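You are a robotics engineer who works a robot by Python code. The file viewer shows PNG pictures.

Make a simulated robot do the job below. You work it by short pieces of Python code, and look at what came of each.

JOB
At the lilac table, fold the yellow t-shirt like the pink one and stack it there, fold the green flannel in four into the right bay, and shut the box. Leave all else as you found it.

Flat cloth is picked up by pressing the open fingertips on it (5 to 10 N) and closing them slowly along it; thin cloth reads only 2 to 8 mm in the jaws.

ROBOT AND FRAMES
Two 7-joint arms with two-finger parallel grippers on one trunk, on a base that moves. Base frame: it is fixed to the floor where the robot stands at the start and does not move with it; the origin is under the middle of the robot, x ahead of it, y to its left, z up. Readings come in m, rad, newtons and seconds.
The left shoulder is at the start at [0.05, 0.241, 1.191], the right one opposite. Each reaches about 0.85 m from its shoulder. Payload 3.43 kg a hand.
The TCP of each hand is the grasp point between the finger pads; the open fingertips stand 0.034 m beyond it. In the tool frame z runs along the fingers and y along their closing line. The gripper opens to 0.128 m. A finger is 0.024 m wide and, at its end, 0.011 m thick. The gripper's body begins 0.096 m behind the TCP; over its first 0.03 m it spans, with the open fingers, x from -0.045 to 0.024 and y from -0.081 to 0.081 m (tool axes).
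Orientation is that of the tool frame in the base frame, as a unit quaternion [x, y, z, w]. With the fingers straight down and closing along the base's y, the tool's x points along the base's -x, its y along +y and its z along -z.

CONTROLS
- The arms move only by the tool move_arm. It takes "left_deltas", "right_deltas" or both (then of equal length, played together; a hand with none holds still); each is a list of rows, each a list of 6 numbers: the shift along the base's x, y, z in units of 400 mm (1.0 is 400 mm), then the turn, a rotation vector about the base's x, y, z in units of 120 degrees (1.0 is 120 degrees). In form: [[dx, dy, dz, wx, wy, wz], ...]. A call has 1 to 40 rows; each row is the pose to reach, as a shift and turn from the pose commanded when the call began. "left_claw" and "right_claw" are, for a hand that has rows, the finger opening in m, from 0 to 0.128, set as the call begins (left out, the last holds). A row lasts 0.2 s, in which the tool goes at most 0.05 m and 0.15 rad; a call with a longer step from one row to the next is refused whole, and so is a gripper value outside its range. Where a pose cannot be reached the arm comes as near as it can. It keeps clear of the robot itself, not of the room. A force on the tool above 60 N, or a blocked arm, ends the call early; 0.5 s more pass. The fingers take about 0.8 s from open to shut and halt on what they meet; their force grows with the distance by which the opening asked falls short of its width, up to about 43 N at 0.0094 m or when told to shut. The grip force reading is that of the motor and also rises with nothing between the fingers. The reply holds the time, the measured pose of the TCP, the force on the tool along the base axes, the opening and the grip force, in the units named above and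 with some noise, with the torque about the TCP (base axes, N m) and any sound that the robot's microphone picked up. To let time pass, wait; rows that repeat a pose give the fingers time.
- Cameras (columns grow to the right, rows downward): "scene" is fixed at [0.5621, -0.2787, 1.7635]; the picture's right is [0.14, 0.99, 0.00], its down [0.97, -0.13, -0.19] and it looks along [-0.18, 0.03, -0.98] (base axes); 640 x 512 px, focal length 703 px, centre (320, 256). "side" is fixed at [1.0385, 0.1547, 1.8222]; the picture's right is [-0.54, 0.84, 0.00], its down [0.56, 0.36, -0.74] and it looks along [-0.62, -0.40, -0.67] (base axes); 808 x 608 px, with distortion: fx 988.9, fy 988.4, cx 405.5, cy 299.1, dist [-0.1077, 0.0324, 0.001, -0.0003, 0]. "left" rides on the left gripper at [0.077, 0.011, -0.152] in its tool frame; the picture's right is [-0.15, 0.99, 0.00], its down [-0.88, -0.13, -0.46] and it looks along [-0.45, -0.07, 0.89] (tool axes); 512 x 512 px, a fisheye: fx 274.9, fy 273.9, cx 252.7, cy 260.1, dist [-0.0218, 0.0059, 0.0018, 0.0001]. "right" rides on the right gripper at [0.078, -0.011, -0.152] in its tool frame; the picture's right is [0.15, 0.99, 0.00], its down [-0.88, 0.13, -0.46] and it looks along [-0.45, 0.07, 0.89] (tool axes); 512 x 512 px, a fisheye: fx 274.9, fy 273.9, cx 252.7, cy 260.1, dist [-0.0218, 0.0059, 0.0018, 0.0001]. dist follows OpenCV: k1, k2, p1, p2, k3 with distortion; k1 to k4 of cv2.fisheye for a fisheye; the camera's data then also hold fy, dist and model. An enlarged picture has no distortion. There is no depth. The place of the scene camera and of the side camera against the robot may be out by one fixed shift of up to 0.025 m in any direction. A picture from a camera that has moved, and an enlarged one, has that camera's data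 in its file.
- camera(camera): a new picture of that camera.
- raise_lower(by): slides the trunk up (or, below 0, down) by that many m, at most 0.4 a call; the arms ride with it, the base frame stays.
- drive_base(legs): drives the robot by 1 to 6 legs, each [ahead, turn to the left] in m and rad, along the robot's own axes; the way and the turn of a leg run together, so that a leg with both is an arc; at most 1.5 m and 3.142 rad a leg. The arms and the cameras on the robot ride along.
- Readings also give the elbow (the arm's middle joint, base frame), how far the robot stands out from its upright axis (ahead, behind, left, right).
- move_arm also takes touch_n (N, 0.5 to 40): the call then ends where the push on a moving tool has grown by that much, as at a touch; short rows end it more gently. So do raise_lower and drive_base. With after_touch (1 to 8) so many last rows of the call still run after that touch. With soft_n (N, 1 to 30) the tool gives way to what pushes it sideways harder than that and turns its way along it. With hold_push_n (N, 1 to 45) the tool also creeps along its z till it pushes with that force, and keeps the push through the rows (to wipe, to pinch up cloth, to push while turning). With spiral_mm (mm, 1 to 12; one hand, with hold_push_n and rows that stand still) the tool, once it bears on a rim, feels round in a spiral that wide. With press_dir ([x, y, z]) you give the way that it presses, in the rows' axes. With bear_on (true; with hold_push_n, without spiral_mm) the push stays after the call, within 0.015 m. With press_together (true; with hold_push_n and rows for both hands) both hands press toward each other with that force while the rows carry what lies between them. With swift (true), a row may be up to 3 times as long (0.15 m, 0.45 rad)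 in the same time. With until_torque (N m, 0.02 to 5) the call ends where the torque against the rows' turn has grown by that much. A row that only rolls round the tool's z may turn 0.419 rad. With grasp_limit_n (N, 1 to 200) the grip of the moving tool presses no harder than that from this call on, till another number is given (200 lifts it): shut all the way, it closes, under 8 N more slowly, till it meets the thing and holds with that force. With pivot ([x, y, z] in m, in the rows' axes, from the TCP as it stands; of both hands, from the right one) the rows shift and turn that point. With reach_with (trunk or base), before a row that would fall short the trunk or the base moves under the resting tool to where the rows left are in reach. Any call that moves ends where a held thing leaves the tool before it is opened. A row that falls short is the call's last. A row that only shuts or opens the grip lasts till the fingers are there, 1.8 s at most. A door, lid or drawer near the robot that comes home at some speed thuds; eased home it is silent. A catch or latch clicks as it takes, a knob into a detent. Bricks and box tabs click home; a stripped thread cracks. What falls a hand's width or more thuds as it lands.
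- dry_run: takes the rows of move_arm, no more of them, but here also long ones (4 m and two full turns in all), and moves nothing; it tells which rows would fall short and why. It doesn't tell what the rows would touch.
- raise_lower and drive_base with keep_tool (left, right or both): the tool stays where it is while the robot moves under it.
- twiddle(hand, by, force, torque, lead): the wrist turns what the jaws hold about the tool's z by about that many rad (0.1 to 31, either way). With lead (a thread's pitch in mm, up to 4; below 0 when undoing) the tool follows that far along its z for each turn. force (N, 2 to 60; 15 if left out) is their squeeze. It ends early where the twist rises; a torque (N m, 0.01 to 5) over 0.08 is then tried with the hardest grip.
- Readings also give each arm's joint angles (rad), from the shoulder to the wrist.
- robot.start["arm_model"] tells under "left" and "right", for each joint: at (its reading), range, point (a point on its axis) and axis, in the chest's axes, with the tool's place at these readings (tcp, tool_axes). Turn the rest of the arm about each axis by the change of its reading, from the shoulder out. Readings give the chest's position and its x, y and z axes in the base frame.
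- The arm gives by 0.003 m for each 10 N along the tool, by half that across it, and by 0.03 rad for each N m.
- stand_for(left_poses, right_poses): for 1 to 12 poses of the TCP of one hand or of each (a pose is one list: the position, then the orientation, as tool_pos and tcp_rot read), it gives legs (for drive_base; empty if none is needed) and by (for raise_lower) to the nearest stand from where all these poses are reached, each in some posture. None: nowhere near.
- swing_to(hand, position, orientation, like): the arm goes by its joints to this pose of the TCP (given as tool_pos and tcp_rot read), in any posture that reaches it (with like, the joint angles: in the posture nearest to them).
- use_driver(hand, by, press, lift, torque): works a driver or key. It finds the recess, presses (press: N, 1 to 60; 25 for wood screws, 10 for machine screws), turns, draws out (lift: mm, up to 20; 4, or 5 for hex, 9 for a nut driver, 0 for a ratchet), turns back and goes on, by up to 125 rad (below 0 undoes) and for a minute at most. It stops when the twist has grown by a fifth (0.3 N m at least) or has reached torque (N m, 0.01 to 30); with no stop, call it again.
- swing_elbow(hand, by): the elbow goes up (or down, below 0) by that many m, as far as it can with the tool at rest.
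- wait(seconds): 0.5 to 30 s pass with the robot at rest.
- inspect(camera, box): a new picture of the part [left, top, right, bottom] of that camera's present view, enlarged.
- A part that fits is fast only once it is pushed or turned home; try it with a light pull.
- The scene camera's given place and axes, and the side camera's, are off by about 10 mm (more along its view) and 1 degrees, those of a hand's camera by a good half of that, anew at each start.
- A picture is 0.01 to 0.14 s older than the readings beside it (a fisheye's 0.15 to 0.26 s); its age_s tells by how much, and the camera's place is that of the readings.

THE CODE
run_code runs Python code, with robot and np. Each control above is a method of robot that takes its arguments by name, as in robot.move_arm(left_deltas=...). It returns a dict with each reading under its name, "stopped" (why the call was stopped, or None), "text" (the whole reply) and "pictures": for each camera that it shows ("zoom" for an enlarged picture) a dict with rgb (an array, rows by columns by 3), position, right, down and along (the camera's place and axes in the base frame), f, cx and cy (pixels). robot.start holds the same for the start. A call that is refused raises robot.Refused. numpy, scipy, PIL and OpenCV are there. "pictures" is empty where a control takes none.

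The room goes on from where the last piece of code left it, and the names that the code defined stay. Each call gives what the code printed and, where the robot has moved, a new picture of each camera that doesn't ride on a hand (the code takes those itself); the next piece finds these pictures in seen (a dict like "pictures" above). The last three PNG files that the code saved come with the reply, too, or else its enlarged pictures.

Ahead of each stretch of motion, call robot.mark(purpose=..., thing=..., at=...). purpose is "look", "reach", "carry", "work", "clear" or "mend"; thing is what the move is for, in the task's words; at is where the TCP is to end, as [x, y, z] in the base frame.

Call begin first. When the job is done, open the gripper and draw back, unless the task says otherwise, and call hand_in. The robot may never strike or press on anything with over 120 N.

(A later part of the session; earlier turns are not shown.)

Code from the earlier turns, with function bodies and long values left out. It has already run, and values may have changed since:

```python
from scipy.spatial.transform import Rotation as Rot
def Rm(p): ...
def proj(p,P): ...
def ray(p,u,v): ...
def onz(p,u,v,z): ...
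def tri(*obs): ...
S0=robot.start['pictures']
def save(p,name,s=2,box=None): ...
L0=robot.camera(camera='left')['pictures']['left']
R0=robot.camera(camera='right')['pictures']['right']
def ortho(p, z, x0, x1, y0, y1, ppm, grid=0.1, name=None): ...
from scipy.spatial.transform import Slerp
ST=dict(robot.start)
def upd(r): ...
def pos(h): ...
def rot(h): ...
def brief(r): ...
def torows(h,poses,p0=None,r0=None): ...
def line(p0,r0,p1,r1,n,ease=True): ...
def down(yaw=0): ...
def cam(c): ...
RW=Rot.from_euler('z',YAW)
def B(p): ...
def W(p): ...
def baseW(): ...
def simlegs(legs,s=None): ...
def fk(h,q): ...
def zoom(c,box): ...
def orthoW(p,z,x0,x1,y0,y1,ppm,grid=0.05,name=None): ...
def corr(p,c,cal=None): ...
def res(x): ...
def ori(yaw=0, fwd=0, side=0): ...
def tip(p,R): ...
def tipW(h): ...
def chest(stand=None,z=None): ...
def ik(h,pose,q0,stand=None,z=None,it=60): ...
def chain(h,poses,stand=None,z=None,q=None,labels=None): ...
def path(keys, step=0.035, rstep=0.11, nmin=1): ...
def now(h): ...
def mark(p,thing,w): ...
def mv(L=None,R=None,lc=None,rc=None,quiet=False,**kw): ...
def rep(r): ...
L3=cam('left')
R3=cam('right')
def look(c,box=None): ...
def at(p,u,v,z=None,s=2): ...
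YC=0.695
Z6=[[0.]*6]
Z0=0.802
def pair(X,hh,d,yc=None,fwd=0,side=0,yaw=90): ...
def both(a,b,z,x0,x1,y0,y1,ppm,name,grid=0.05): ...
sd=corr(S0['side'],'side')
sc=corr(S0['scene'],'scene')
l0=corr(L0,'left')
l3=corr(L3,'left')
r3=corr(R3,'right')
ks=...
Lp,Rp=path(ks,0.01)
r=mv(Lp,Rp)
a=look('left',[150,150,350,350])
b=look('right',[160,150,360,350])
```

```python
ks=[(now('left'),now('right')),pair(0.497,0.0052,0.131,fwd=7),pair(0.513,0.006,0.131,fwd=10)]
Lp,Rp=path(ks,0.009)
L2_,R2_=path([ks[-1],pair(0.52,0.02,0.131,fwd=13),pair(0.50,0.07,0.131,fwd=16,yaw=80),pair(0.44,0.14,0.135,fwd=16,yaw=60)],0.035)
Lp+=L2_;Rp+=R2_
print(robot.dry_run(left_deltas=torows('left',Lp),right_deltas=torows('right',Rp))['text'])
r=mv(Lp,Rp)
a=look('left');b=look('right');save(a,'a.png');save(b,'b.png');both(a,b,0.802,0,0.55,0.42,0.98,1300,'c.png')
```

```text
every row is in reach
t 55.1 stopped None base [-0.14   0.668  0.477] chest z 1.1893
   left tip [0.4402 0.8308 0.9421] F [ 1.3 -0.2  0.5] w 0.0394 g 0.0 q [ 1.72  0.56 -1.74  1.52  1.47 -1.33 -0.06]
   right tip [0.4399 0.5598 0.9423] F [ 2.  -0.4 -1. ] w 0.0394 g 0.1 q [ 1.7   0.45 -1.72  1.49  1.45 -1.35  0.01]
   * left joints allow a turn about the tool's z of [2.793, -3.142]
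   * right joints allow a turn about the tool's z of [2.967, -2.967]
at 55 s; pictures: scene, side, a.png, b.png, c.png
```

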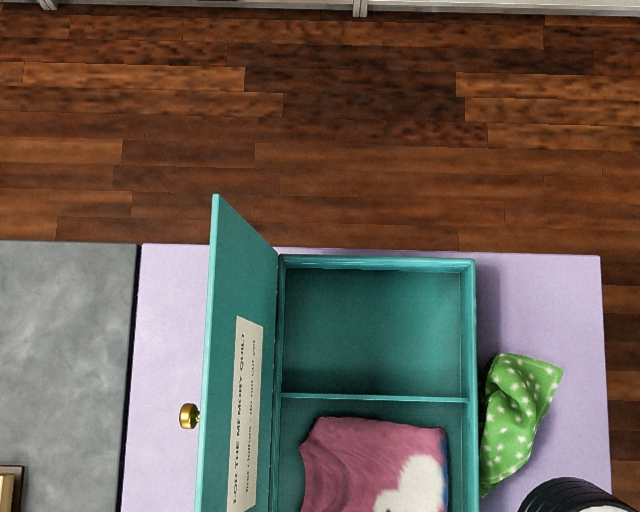

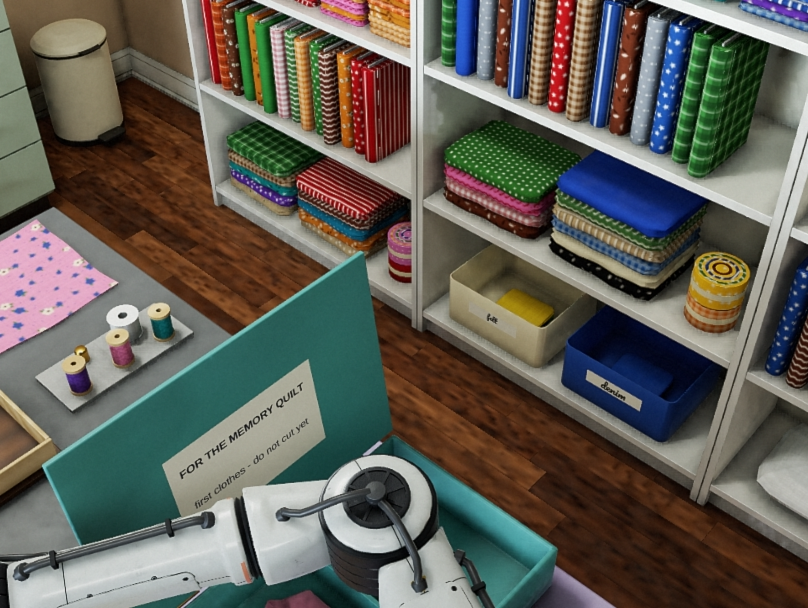

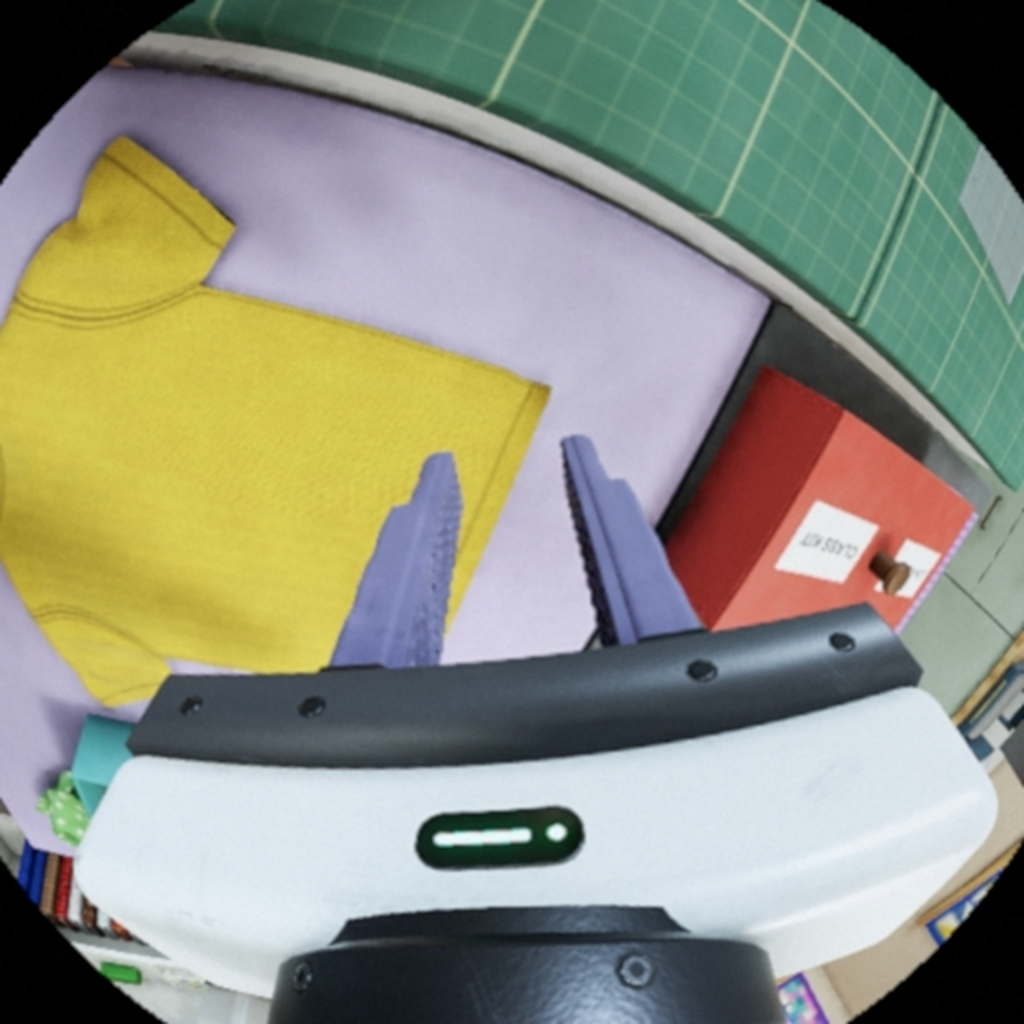

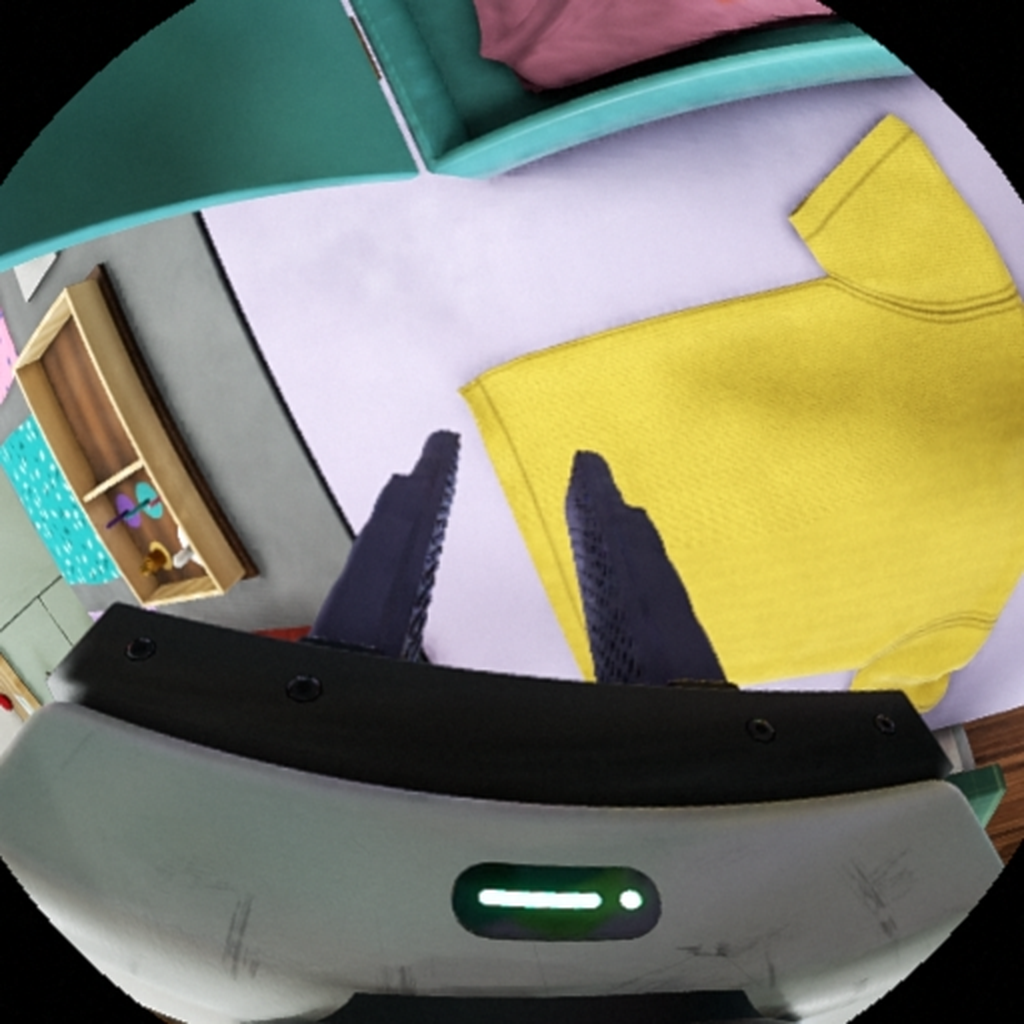

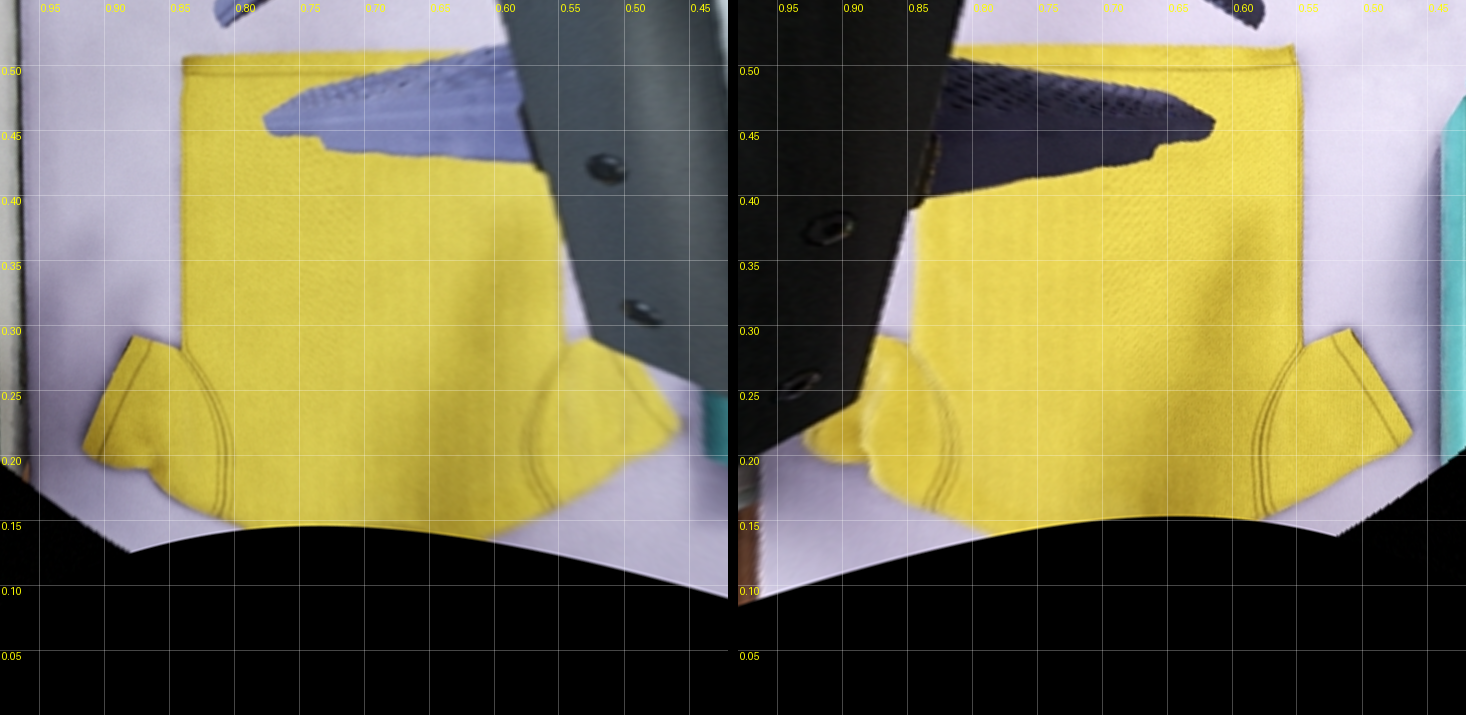

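```python
YC=0.6935
def cp(p,R):
    # pose whose lowest fingertip edge lies at p (table frame)
    x=R.apply([1,0,0]);k=float(np.clip(-x[2]/0.05,-1,1))
    return (B(p)-R.apply([0.012*k,0,0.034]),R)
def cpW(h):
    R=rot(h);x=R.apply([1,0,0]);k=float(np.clip(-x[2]/0.05,-1,1));return W(pos(h)+R.apply([0.012*k,0,0.034]))
def dry(L=None,R=None):
    a={}
    if L is not None: a['left_deltas']=torows('left',L)
    if R is not None: a['right_deltas']=torows('right',R)
    t=robot.dry_run(**a)['text'];print('dry:',t);return t.startswith('every')
for tn in (20,28):
    Lk=[cp([0.47,0.70,Z0+0.11],ori(-25,24)),cp([0.478,0.566,Z0+0.05],ori(0,28)),cp([0.478,0.566,Z0],ori(0,28)),cp([0.478,0.61,Z0+0.03],ori(0,26)),cp([0.478,0.641,Z0+0.01],ori(0,24)),cp([0.478,0.68,Z0+0.005],ori(0,20))]
    Rk=[cp([0.32,0.53,Z0+0.11],ori(25,tn)),cp([0.235,0.4985,Z0+0.05],ori(0,tn)),cp([0.235,0.4985,Z0],ori(0,tn)),cp([0.235,0.61,Z0+0.08],ori(0,tn)),cp([0.235,0.705,Z0+0.01],ori(0,tn)),cp([0.235,0.77,Z0+0.005],ori(0,tn))]
    dry(Lk,Rk)
chain('left',Lk);chain('right',Rk)
```

```text
dry: left hand would fall short: row 3 (row 3: the arm would meet the robot's body; short by 0.009 m and 0.0 rad; another posture of the arm reaches the last pose; with reach_with the robot looks for a place from which the rows are in reach)
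dry: left hand would fall short: row 3 (row 3: the arm would meet the robot's body; short by 0.009 m and 0.0 rad; another posture of the arm reaches the last pose; with reach_with the robot looks for a place from which the rows are in reach)
l 0 [ 1.58  0.18 -1.68  1.28  1.23 -1.29  0.72] err 0.000 elbow [0.21 0.95 1.19]
l 1 [ 1.38 -0.26 -1.6   0.77  0.98 -1.23  1.15] err 0.000 elbow [0.19 0.81 1.13]
l 2 [ 1.26 -0.31 -1.57  0.66  0.87 -1.15  1.11] err 0.000 elbow [0.18 0.8  1.1 ]
l 3 [ 1.31 -0.12 -1.52  0.91  0.91 -1.26  1.12] err 0.000 elbow [0.2  0.86 1.11]
l 4 [ 1.28 -0.04 -1.51  0.96  0.92 -1.25  1.08] err 0.000 elbow [0.2  0.88 1.1 ]
l 5 [ 1.27  0.04 -1.48  0.98  0.99 -1.27  0.99] err 0.000 elbow [0.2  0.91 1.1 ]
r 0 [ 1.62  0.72 -1.74  2.19  1.02 -1.41  1.12] err 0.000 elbow [0.16 0.24 1.2 ]
r 1 [ 1.33  0.89 -1.75  2.46  0.7  -1.49  1.66] err 0.000 elbow [0.11 0.2  1.14]
r 2 [ 1.12  0.89 -1.73  2.38  0.51 -1.45  1.62] err 0.000 elbow [0.1  0.2  1.09]
r 3 [ 1.5   0.42 -1.76  2.3   0.92 -1.62  1.93] err 0.000 elbow [0.2  0.32 1.17]
r 4 [ 1.36  0.08 -1.85  1.96  0.8  -1.58  1.99] err 0.000 elbow [0.21 0.43 1.12]
r 5 [ 1.3  -0.12 -1.81  1.74  0.81 -1.59  1.95] err 0.000 elbow [0.2  0.49 1.1 ]
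at 55 s; pictures: scene, side
```

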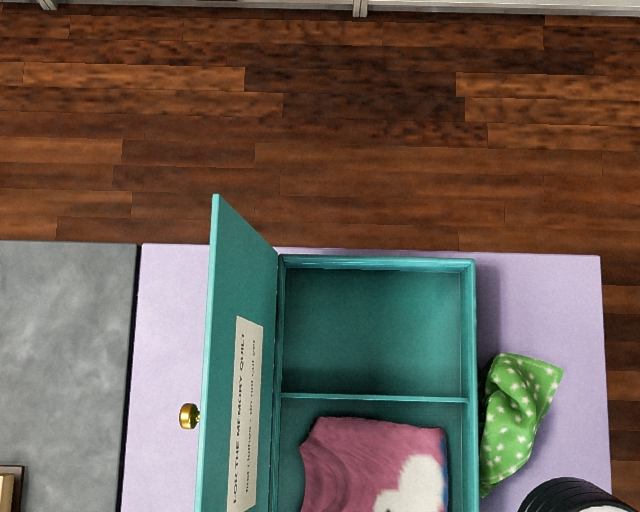

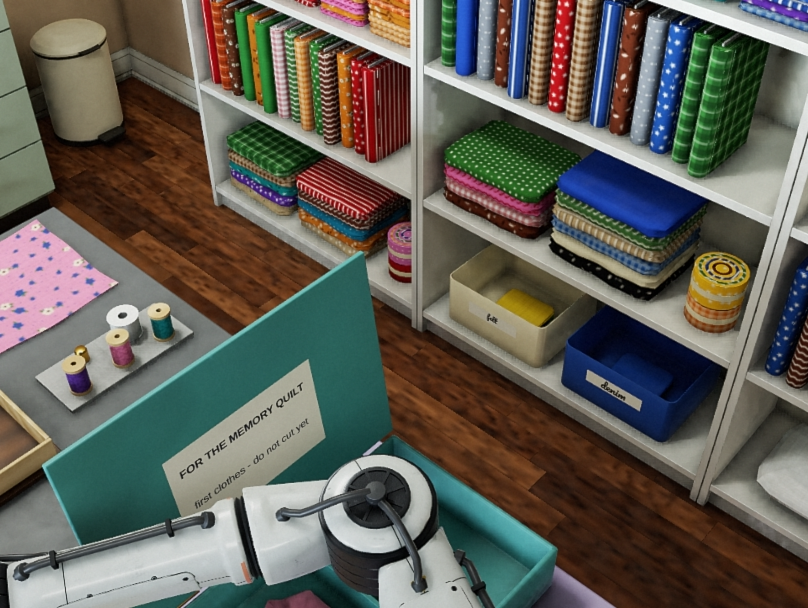

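```python
def oriT(yaw=0,t=0): return RW*Rot.from_euler('z',yaw,degrees=True)*Rot.from_euler('y',-t,degrees=True)*Rot.from_quat([0,1,0,0])
for yw,tl_,tn in ((-15,28,20),(-15,28,28),(-15,24,24)):
    Lk=[cp([0.47,0.70,Z0+0.11],oriT(-30,24)),cp([0.478,0.566,Z0+0.05],oriT(yw,tl_)),cp([0.478,0.566,Z0-0.005],oriT(yw,tl_)),cp([0.478,0.61,Z0+0.03],oriT(yw/2,26)),cp([0.478,0.641,Z0+0.01],oriT(0,24)),cp([0.478,0.68,Z0+0.005],oriT(0,20))]
    Rk=[cp([0.32,0.53,Z0+0.11],ori(25,tn)),cp([0.235,0.4985,Z0+0.05],ori(0,tn)),cp([0.235,0.4985,Z0-0.005],ori(0,tn)),cp([0.235,0.61,Z0+0.08],ori(0,tn)),cp([0.235,0.705,Z0+0.01],ori(0,tn)),cp([0.235,0.77,Z0+0.005],ori(0,tn))]
    dry(Lk,Rk)
def segdist(a0,a1,b0,b1):
    A=np.linspace(a0,a1,25);Bq=np.linspace(b0,b1,25);return np.min(np.linalg.norm(A[:,None]-Bq[None],axis=2))
def gap(Lk,Rk):
    ql=np.array(ST['left_joint angles']);qr=np.array(ST['right_joint angles']);out=[]
    for a,b in zip(Lk,Rk):
        ql,_,_=ik('left',a,ql,it=25);qr,_,_=ik('right',b,qr,it=25)
        pl,_,Pl,_=fk('left',ql);pr,_,Pr,_=fk('right',qr)
        sl=[Pl[1],Pl[3],Pl[5],pl];sr=[Pr[1],Pr[3],Pr[5],pr]
        out.append(round(min(segdist(sl[i],sl[i+1],sr[j],sr[j+1]) for i in range(3) for j in range(3)),3))
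    return out
print(gap(Lk,Rk))
```

```text
dry: every row is in reach
dry: every row is in reach
dry: every row is in reach
[np.float64(0.224), np.float64(0.237), np.float64(0.237), np.float64(0.177), np.float64(0.16), np.float64(0.148)]
at 55 s; pictures: scene, side
```

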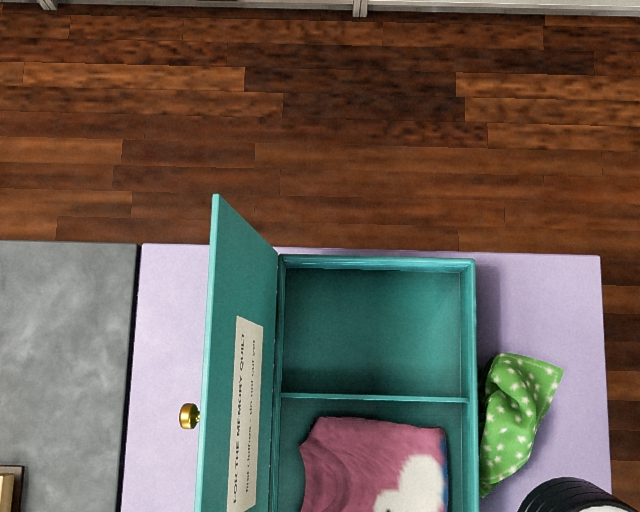

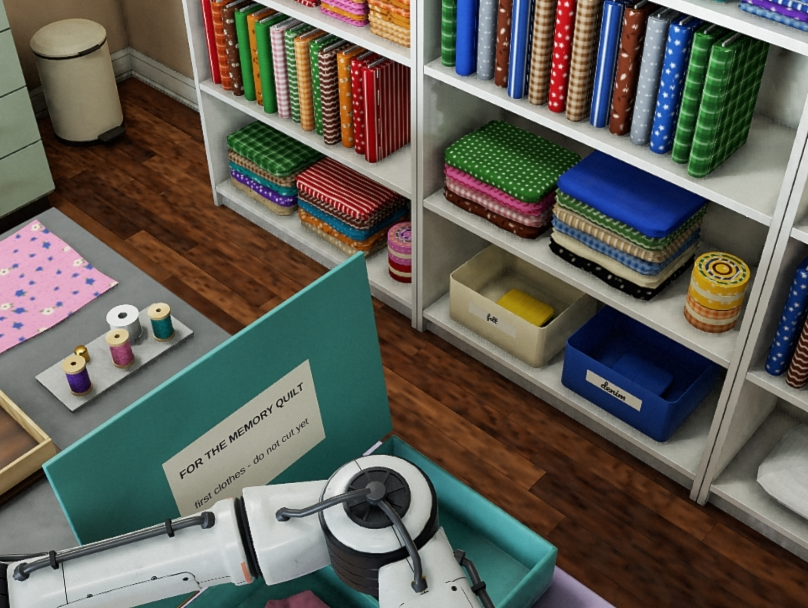

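```python
mark('reach','right side of the yellow t-shirt',[0.235,0.4985,Z0+0.07])
ks=[(now('left'),now('right')),(cp([0.47,0.70,Z0+0.11],oriT(-33,21)),cp([0.32,0.53,Z0+0.115],oriT(25,20))),(cp([0.478,0.585,Z0+0.06],oriT(-17,24)),cp([0.245,0.502,Z0+0.065],oriT(3,24))),(cp([0.478,0.566,Z0+0.035],oriT(-15,24)),cp([0.235,0.4985,Z0+0.035],oriT(0,24)))]
Lp,Rp=path(ks,0.035,0.12)
if dry(Lp,Rp): r=mv(Lp,Rp,lc=0.03,rc=0.035)
a=look('left',[130,110,380,360]);b=look('right',[130,110,380,360])
orthoW(a,0.803,0.38,0.55,0.48,0.68,4500,0.01,'a.png');orthoW(b,0.803,0.12,0.32,0.42,0.62,4500,0.01,'b.png')
```

```text
dry: every row is in reach
t 57.7 stopped None base [-0.14   0.668  0.477] chest z 1.1893
   left tip [0.4883 0.5626 0.8419] F [ 0.3 -0.9  0.3] w 0.0296 g 0.1 q [ 1.43 -0.23 -1.74  0.74  1.27 -1.07  0.81]
   right tip [0.2465 0.4987 0.8417] F [ 1.4 -0.3  0.6] w 0.0343 g 0.1 q [ 1.43  0.87 -1.86  2.4   0.78 -1.4   1.66]
   * left joints allow a turn about the tool's z of [3.84, -2.269]
   * right joints allow a turn about the tool's z of [2.793, -5.061]
at 58 s; pictures: scene, side, a.png, b.png
```

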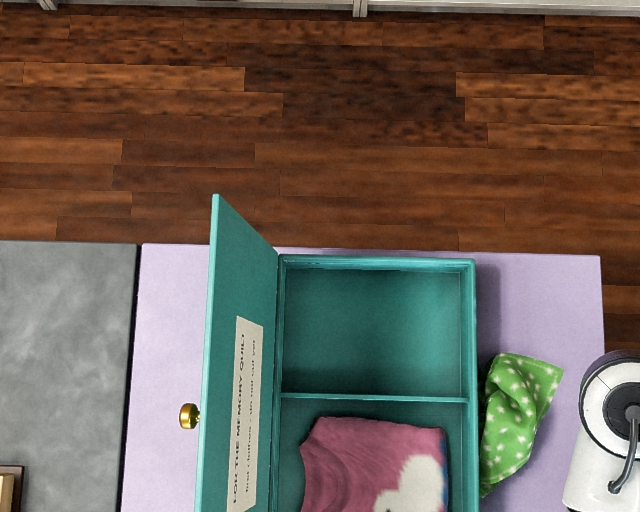

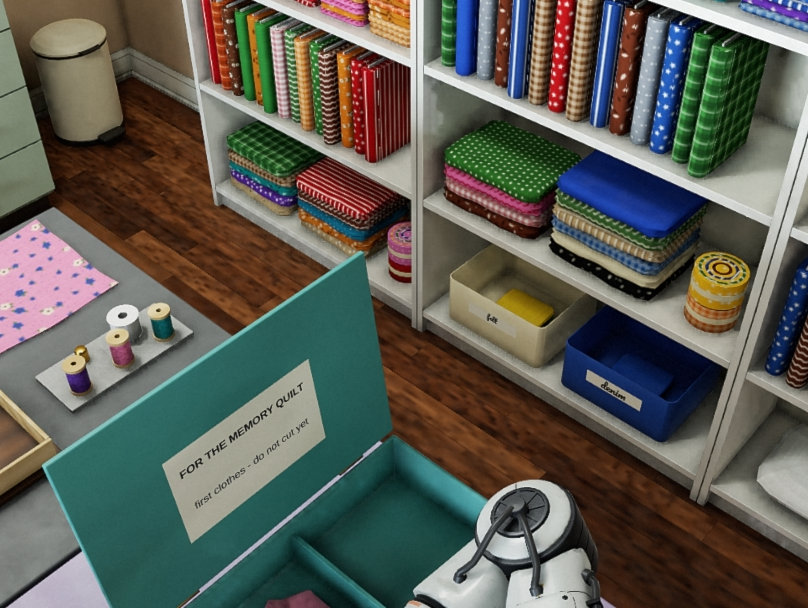

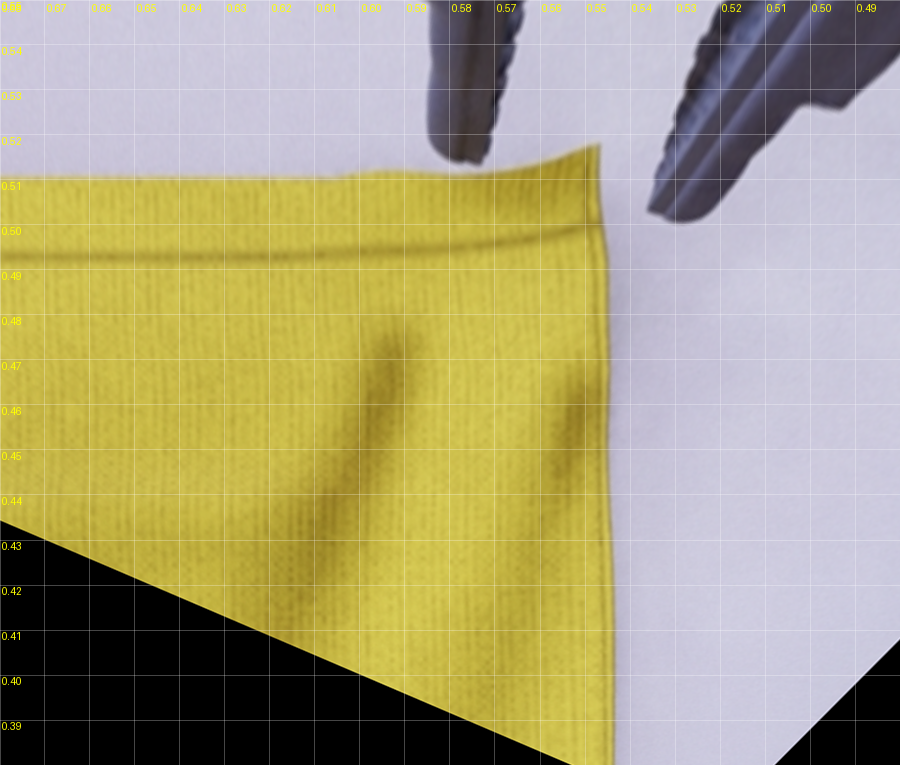

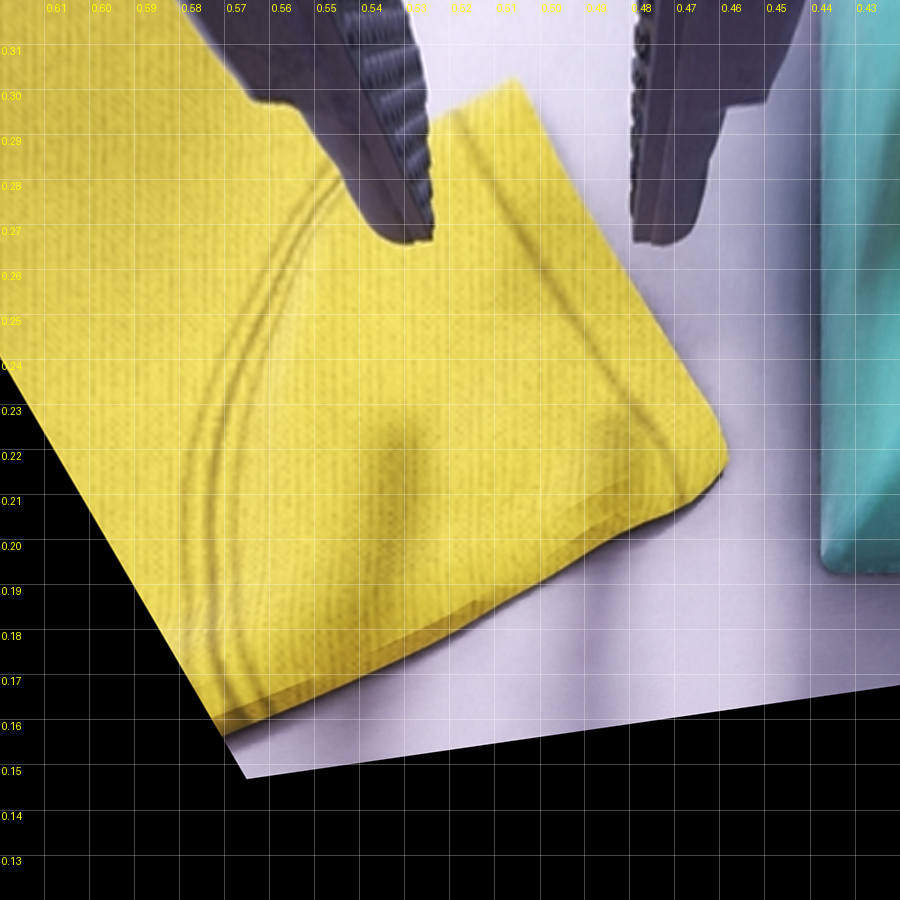

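```python
def pinch(targets,shifts=None,force=7,nrow=12,limit=7):
    # targets: {hand: pose just above the cloth}; shifts: {hand: shift in the table frame while closing}
    a={}
    if targets:
        n=max(2,max(int(np.ceil(np.linalg.norm(t[0]-pos(h))/0.025))+1 for h,t in targets.items()))
        for h,t in targets.items():
            if t is not None: a[h+'_deltas']=torows(h,line(*now(h),*t,n))
        r=upd(robot.move_arm(**a));assert r['stopped'] is None,r['stopped']
    hs=list(targets)
    r=upd(robot.move_arm(**{h+'_deltas':Z6*4 for h in hs},hold_push_n=force,press_dir=[0,0,-1]))
    print('pressed',r['stopped'],{h:(np.round(cpW(h),4),r.get(h+'_mean force')) for h in hs})
    a={}
    for h in hs:
        s=RW.apply(shifts[h]) if shifts and h in shifts else np.zeros(3)
        a[h+'_deltas']=[list(map(float,np.r_[s*(i+1)/nrow/0.4,0,0,0])) for i in range(nrow)];a[h+'_claw']=0
    r=upd(robot.move_arm(**a,hold_push_n=force,press_dir=[0,0,-1],grasp_limit_n=limit));rep(r)
    print({h:np.round(cpW(h),4) for h in hs});return r
mark('reach','right side of the yellow t-shirt',[0.235,0.51,Z0+0.035])
r=pinch({'left':cp([0.478,0.566,Z0+0.003],oriT(-15,24)),'right':cp([0.235,0.494,Z0+0.003],oriT(0,24))},{'left':[0.003,0.0115,0],'right':[0,0.014,0]})
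a=look('left',[150,150,350,350]);b=look('right',[160,150,360,350]);save(a,'a.png');save(b,'b.png')
```

```text
pressed None {'left': (array([0.4785, 0.5661, 0.8015]), [0.81, 0.38, 3.61]), 'right': (array([0.235 , 0.494 , 0.8022]), [-0.65, -0.77, 3.13])}
t 63.1 stopped None base [-0.14   0.668  0.477] chest z 1.1893
   left tip [0.4919 0.5728 0.8064] F [ 0.4 -1.3  6.5] w 0.0047 g 7.4 q [ 1.36 -0.22 -1.74  0.7   1.23 -1.01  0.79]
   right tip [0.2462 0.508  0.807 ] F [-0.3 -2.8  7.9] w 0.0035 g 9.1 q [ 1.33  0.82 -1.88  2.33  0.67 -1.37  1.69]
   * left joints allow a turn about the tool's z of [3.665, -2.269]
   * right joints allow a turn about the tool's z of [2.618, -5.236]
{'left': array([0.4813, 0.5757, 0.8015]), 'right': array([0.2353, 0.508 , 0.8021])}
at 63 s; pictures: scene, side, a.png, b.png
```

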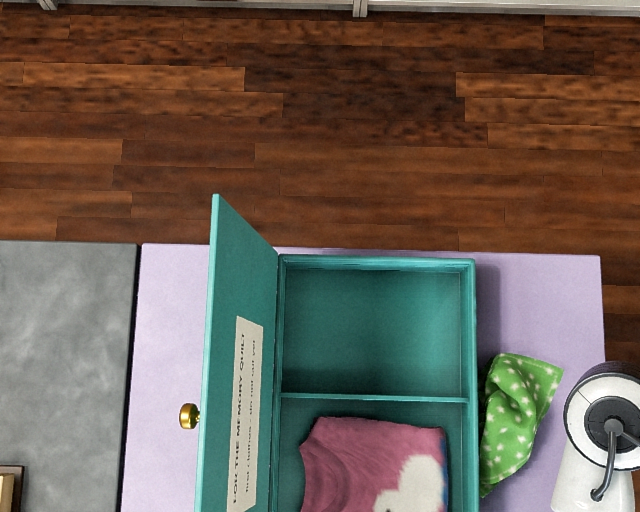

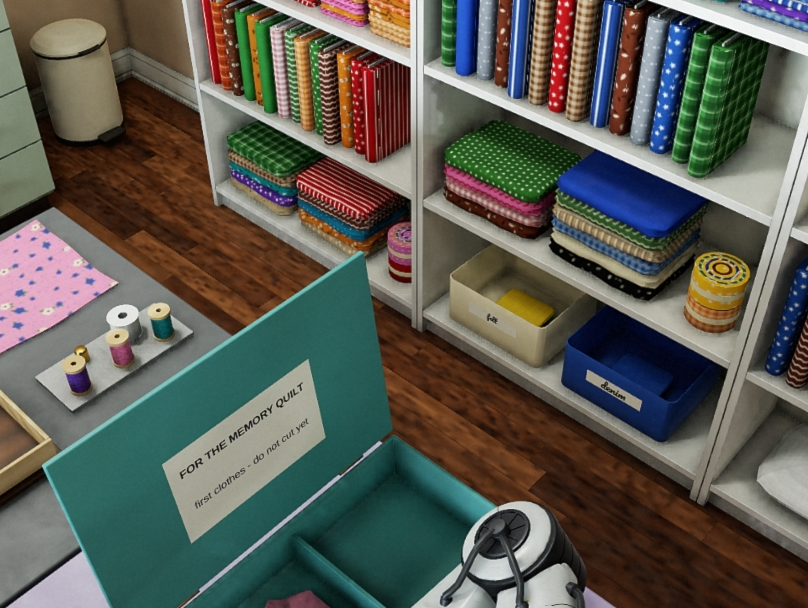

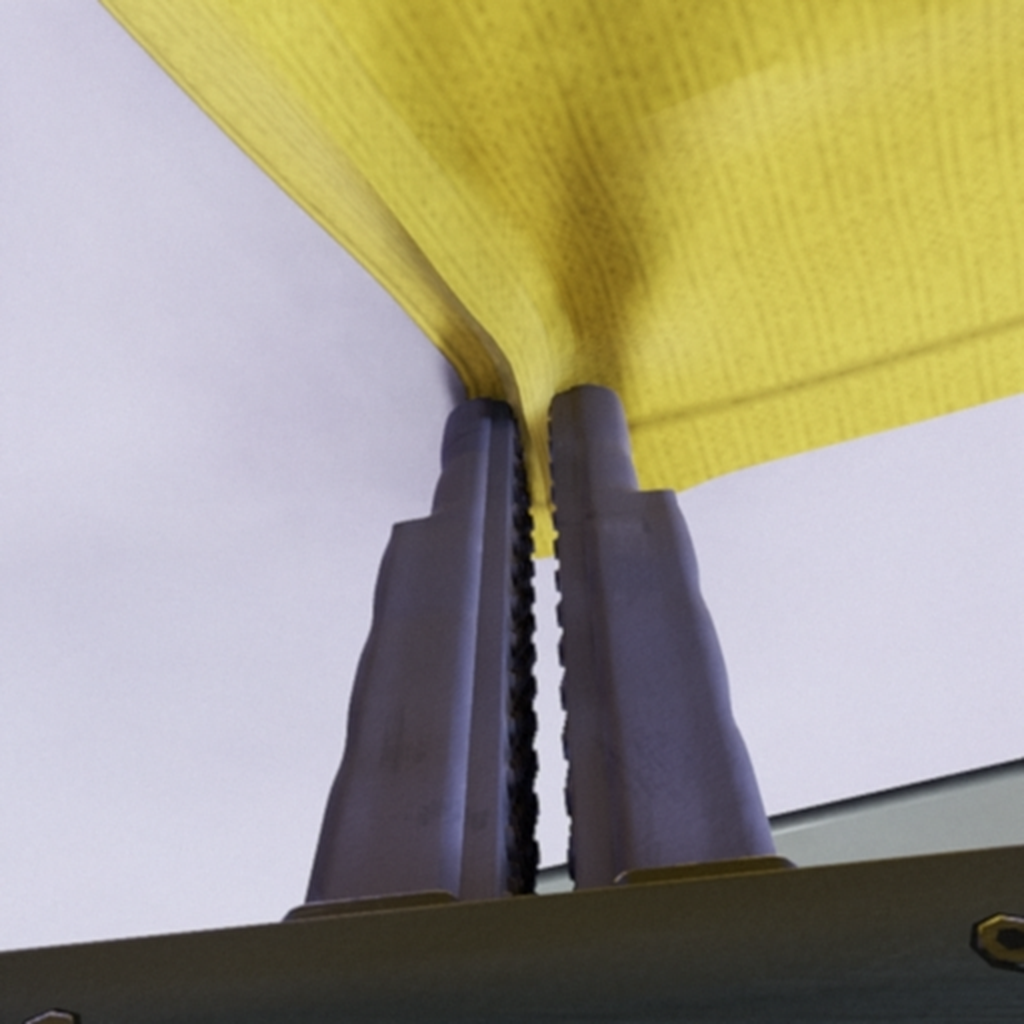

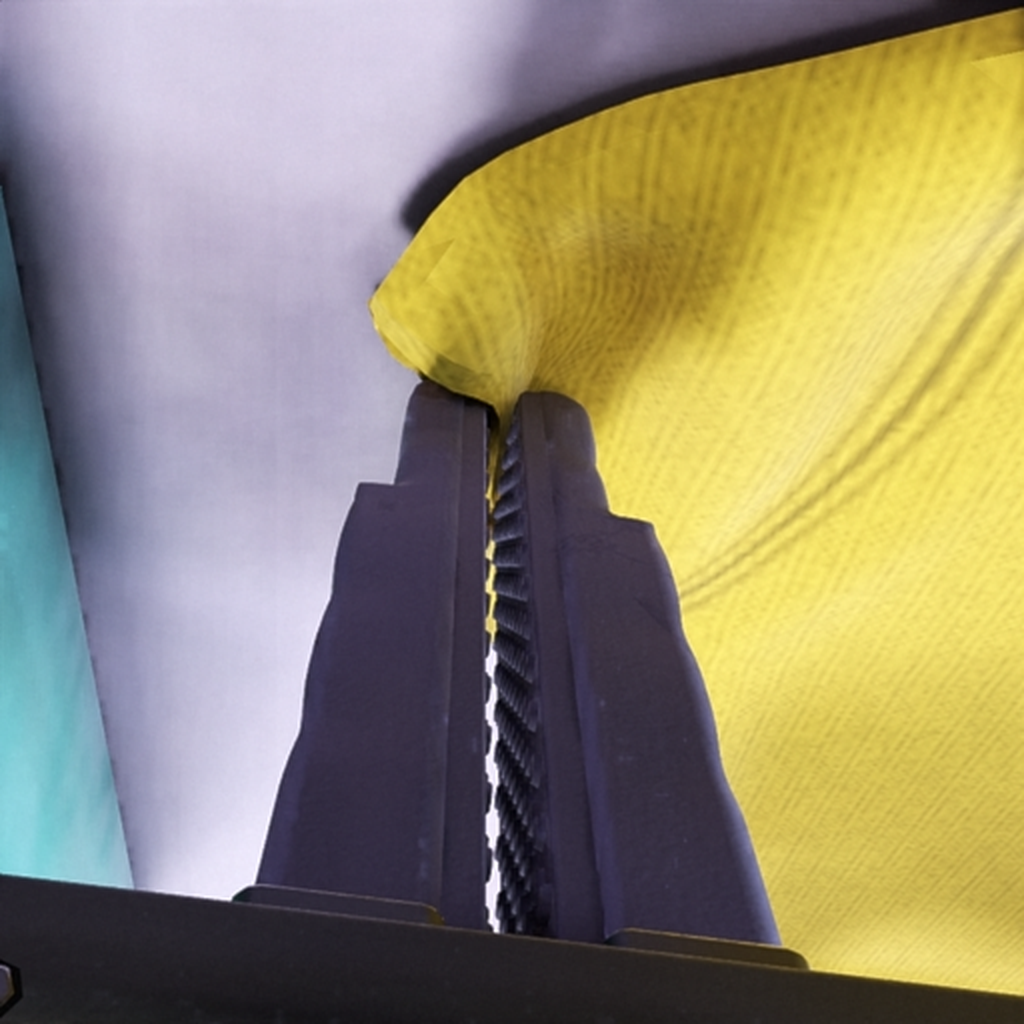

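```python
def arc(p0,p1,R0,R1,hmax,n,mk=cp):
    p0=np.array(p0,float);p1=np.array(p1,float);sl=Slerp([0,1],Rot.concatenate([R0,R1]));out=[]
    for i in range(1,n+1):
        s=i/n;s=0.6*s+0.4*(3*s*s-2*s**3);th=np.pi*s;u=0.75*(1-np.cos(th))/2+0.25*s
        p=p0+(p1-p0)*u;p[2]+=hmax*np.sin(th);out.append(mk(p,sl(min(u,1.0))))
    return out
mark('work','right side of the yellow t-shirt: fold in',[0.235,0.709,Z0+0.04])
Lp=arc(cpW('left'),[0.482,0.640,Z0+0.009],rot('left'),oriT(6,22),0.026,16)
Rp=arc(cpW('right'),[0.235,0.708,Z0+0.009],rot('right'),oriT(0,26),0.078,16)
print(gap(Lp[-1:],Rp[-1:]))
if dry(Lp,Rp): r=mv(Lp,Rp,lc=0,rc=0,grasp_limit_n=25)
a=look('left');b=look('right');save(a,'a.png');save(b,'b.png');both(a,b,0.805,0.05,0.55,0.48,0.92,1600,'c.png',0.02)
```

```text
[np.float64(0.163)]
dry: every row is in reach
t 66.7 stopped None base [-0.14   0.668  0.477] chest z 1.1903
   left tip [0.4926 0.6425 0.8118] F [-0.   1.3  2.2] w 0.0035 g 27.1 q [ 1.39 -0.12 -1.74  0.81  1.18 -1.17  1.16]
   right tip [0.245  0.7075 0.8139] F [ 0.4 -1.9  3. ] w 0.0031 g 23.2 q [ 1.32  0.1  -1.81  1.93  0.82 -1.57  1.93]
   * left joints allow a turn about the tool's z of [4.189, -1.92]
   * right joints allow a turn about the tool's z of [2.094, -3.84]
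at 67 s; pictures: scene, side, a.png, b.png, c.png
```

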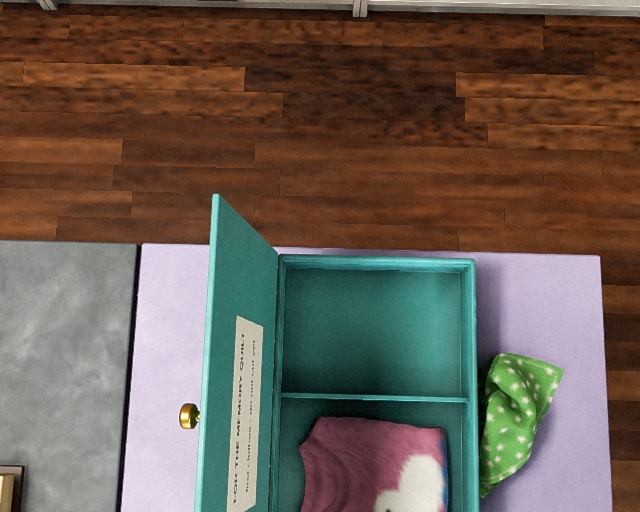

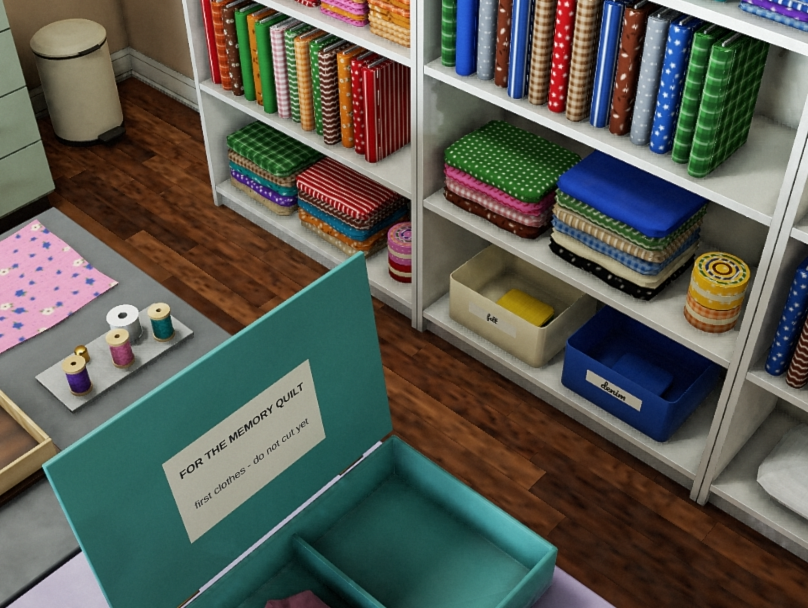

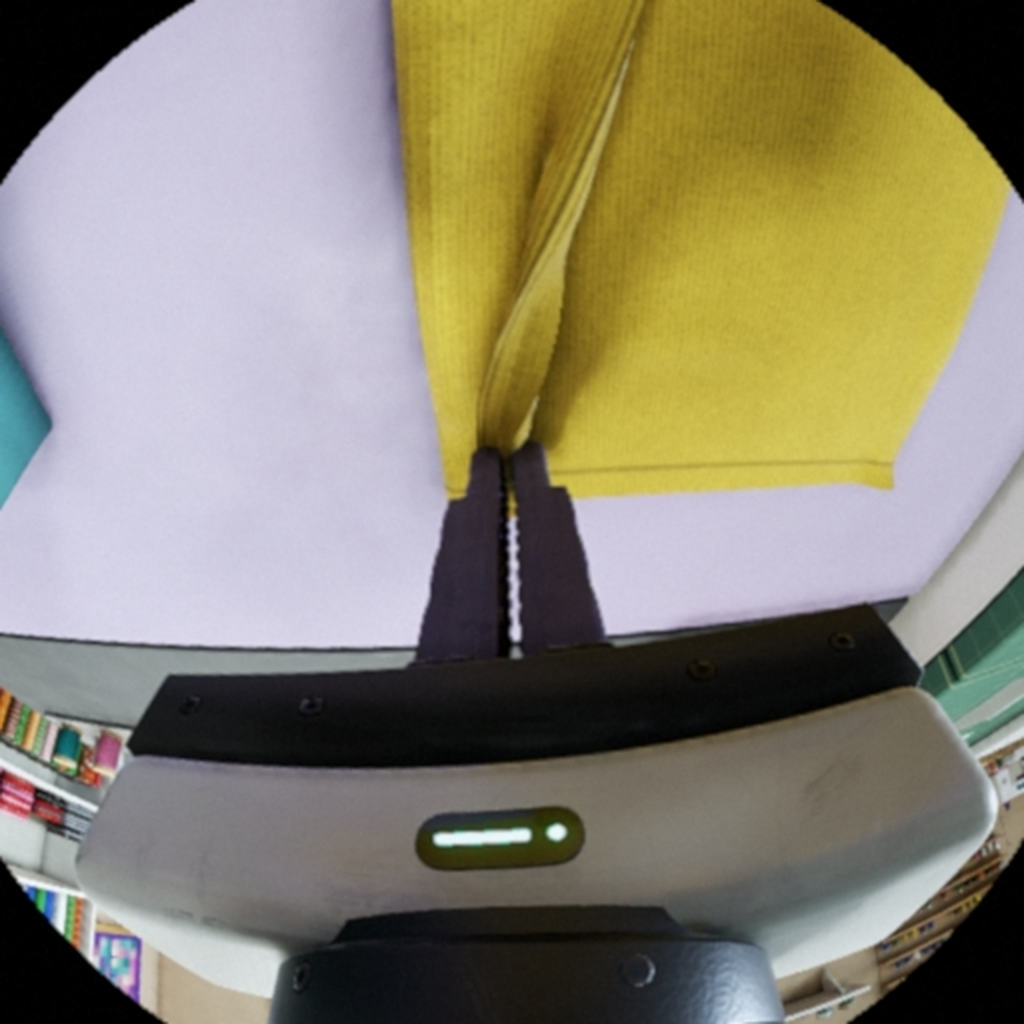

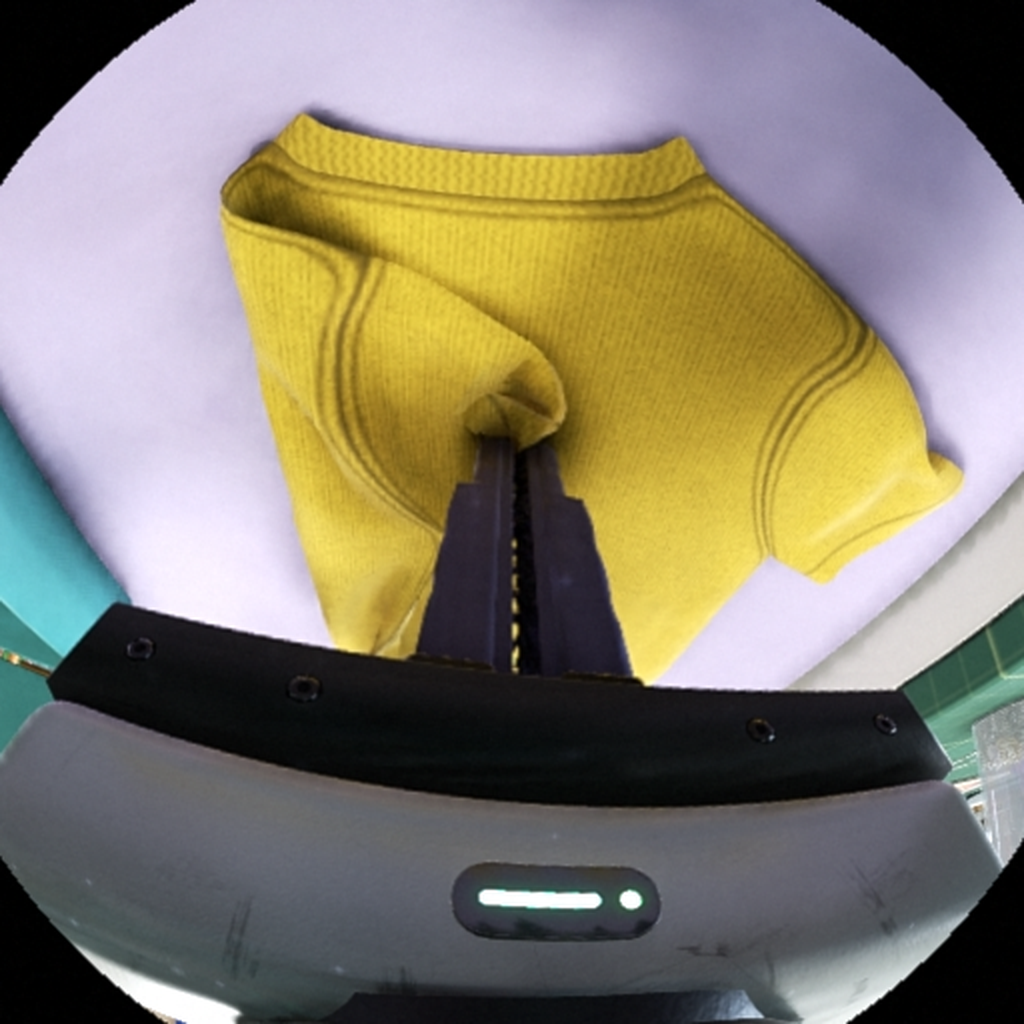

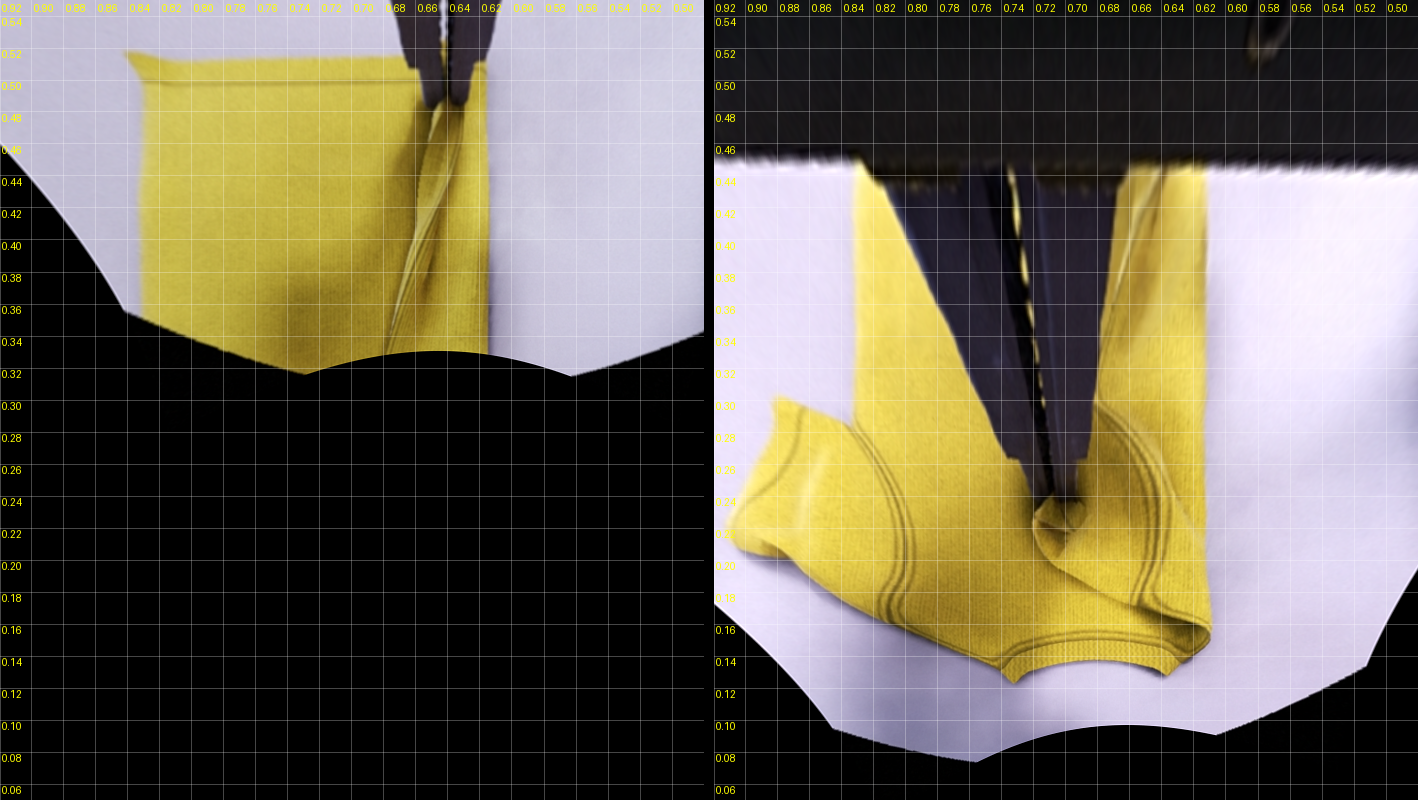

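```python
mark('clear','right side of the yellow t-shirt',[0.235,0.725,Z0+0.04])
ks=[(now('left'),now('right')),(cp([0.482,0.644,Z0+0.008],oriT(4,21)),cp([0.235,0.712,Z0+0.009],oriT(0,26))),(cp([0.482,0.650,Z0+0.008],oriT(2,20)),cp([0.235,0.718,Z0+0.009],oriT(0,26))),(cp([0.482,0.656,Z0+0.008],oriT(0,19)),cp([0.235,0.724,Z0+0.009],oriT(0,26)))]
Lp,Rp=path(ks,0.02)
r=mv(Lp,Rp,lc=0.035,rc=0.04)
a=look('left',[130,110,380,360]);b=look('right',[130,110,380,360]);save(a,'a.png');save(b,'b.png')
```

```text
t 67.9 stopped None base [-0.14   0.668  0.477] chest z 1.1902
   left tip [0.4941 0.656  0.8135] F [ 1.1 -0.2 -0.6] w 0.0355 g 0.0 q [ 1.39 -0.06 -1.7   0.82  1.23 -1.17  0.99]
   right tip [0.2454 0.7242 0.8149] F [ 0.5 -2.3 -2.1] w 0.0402 g 0.0 q [ 1.31  0.04 -1.8   1.88  0.82 -1.59  1.93]
   * left joints allow a turn about the tool's z of [4.014, -2.094]
   * right joints allow a turn about the tool's z of [1.92, -3.84]
at 68 s; pictures: scene, side, a.png, b.png
```

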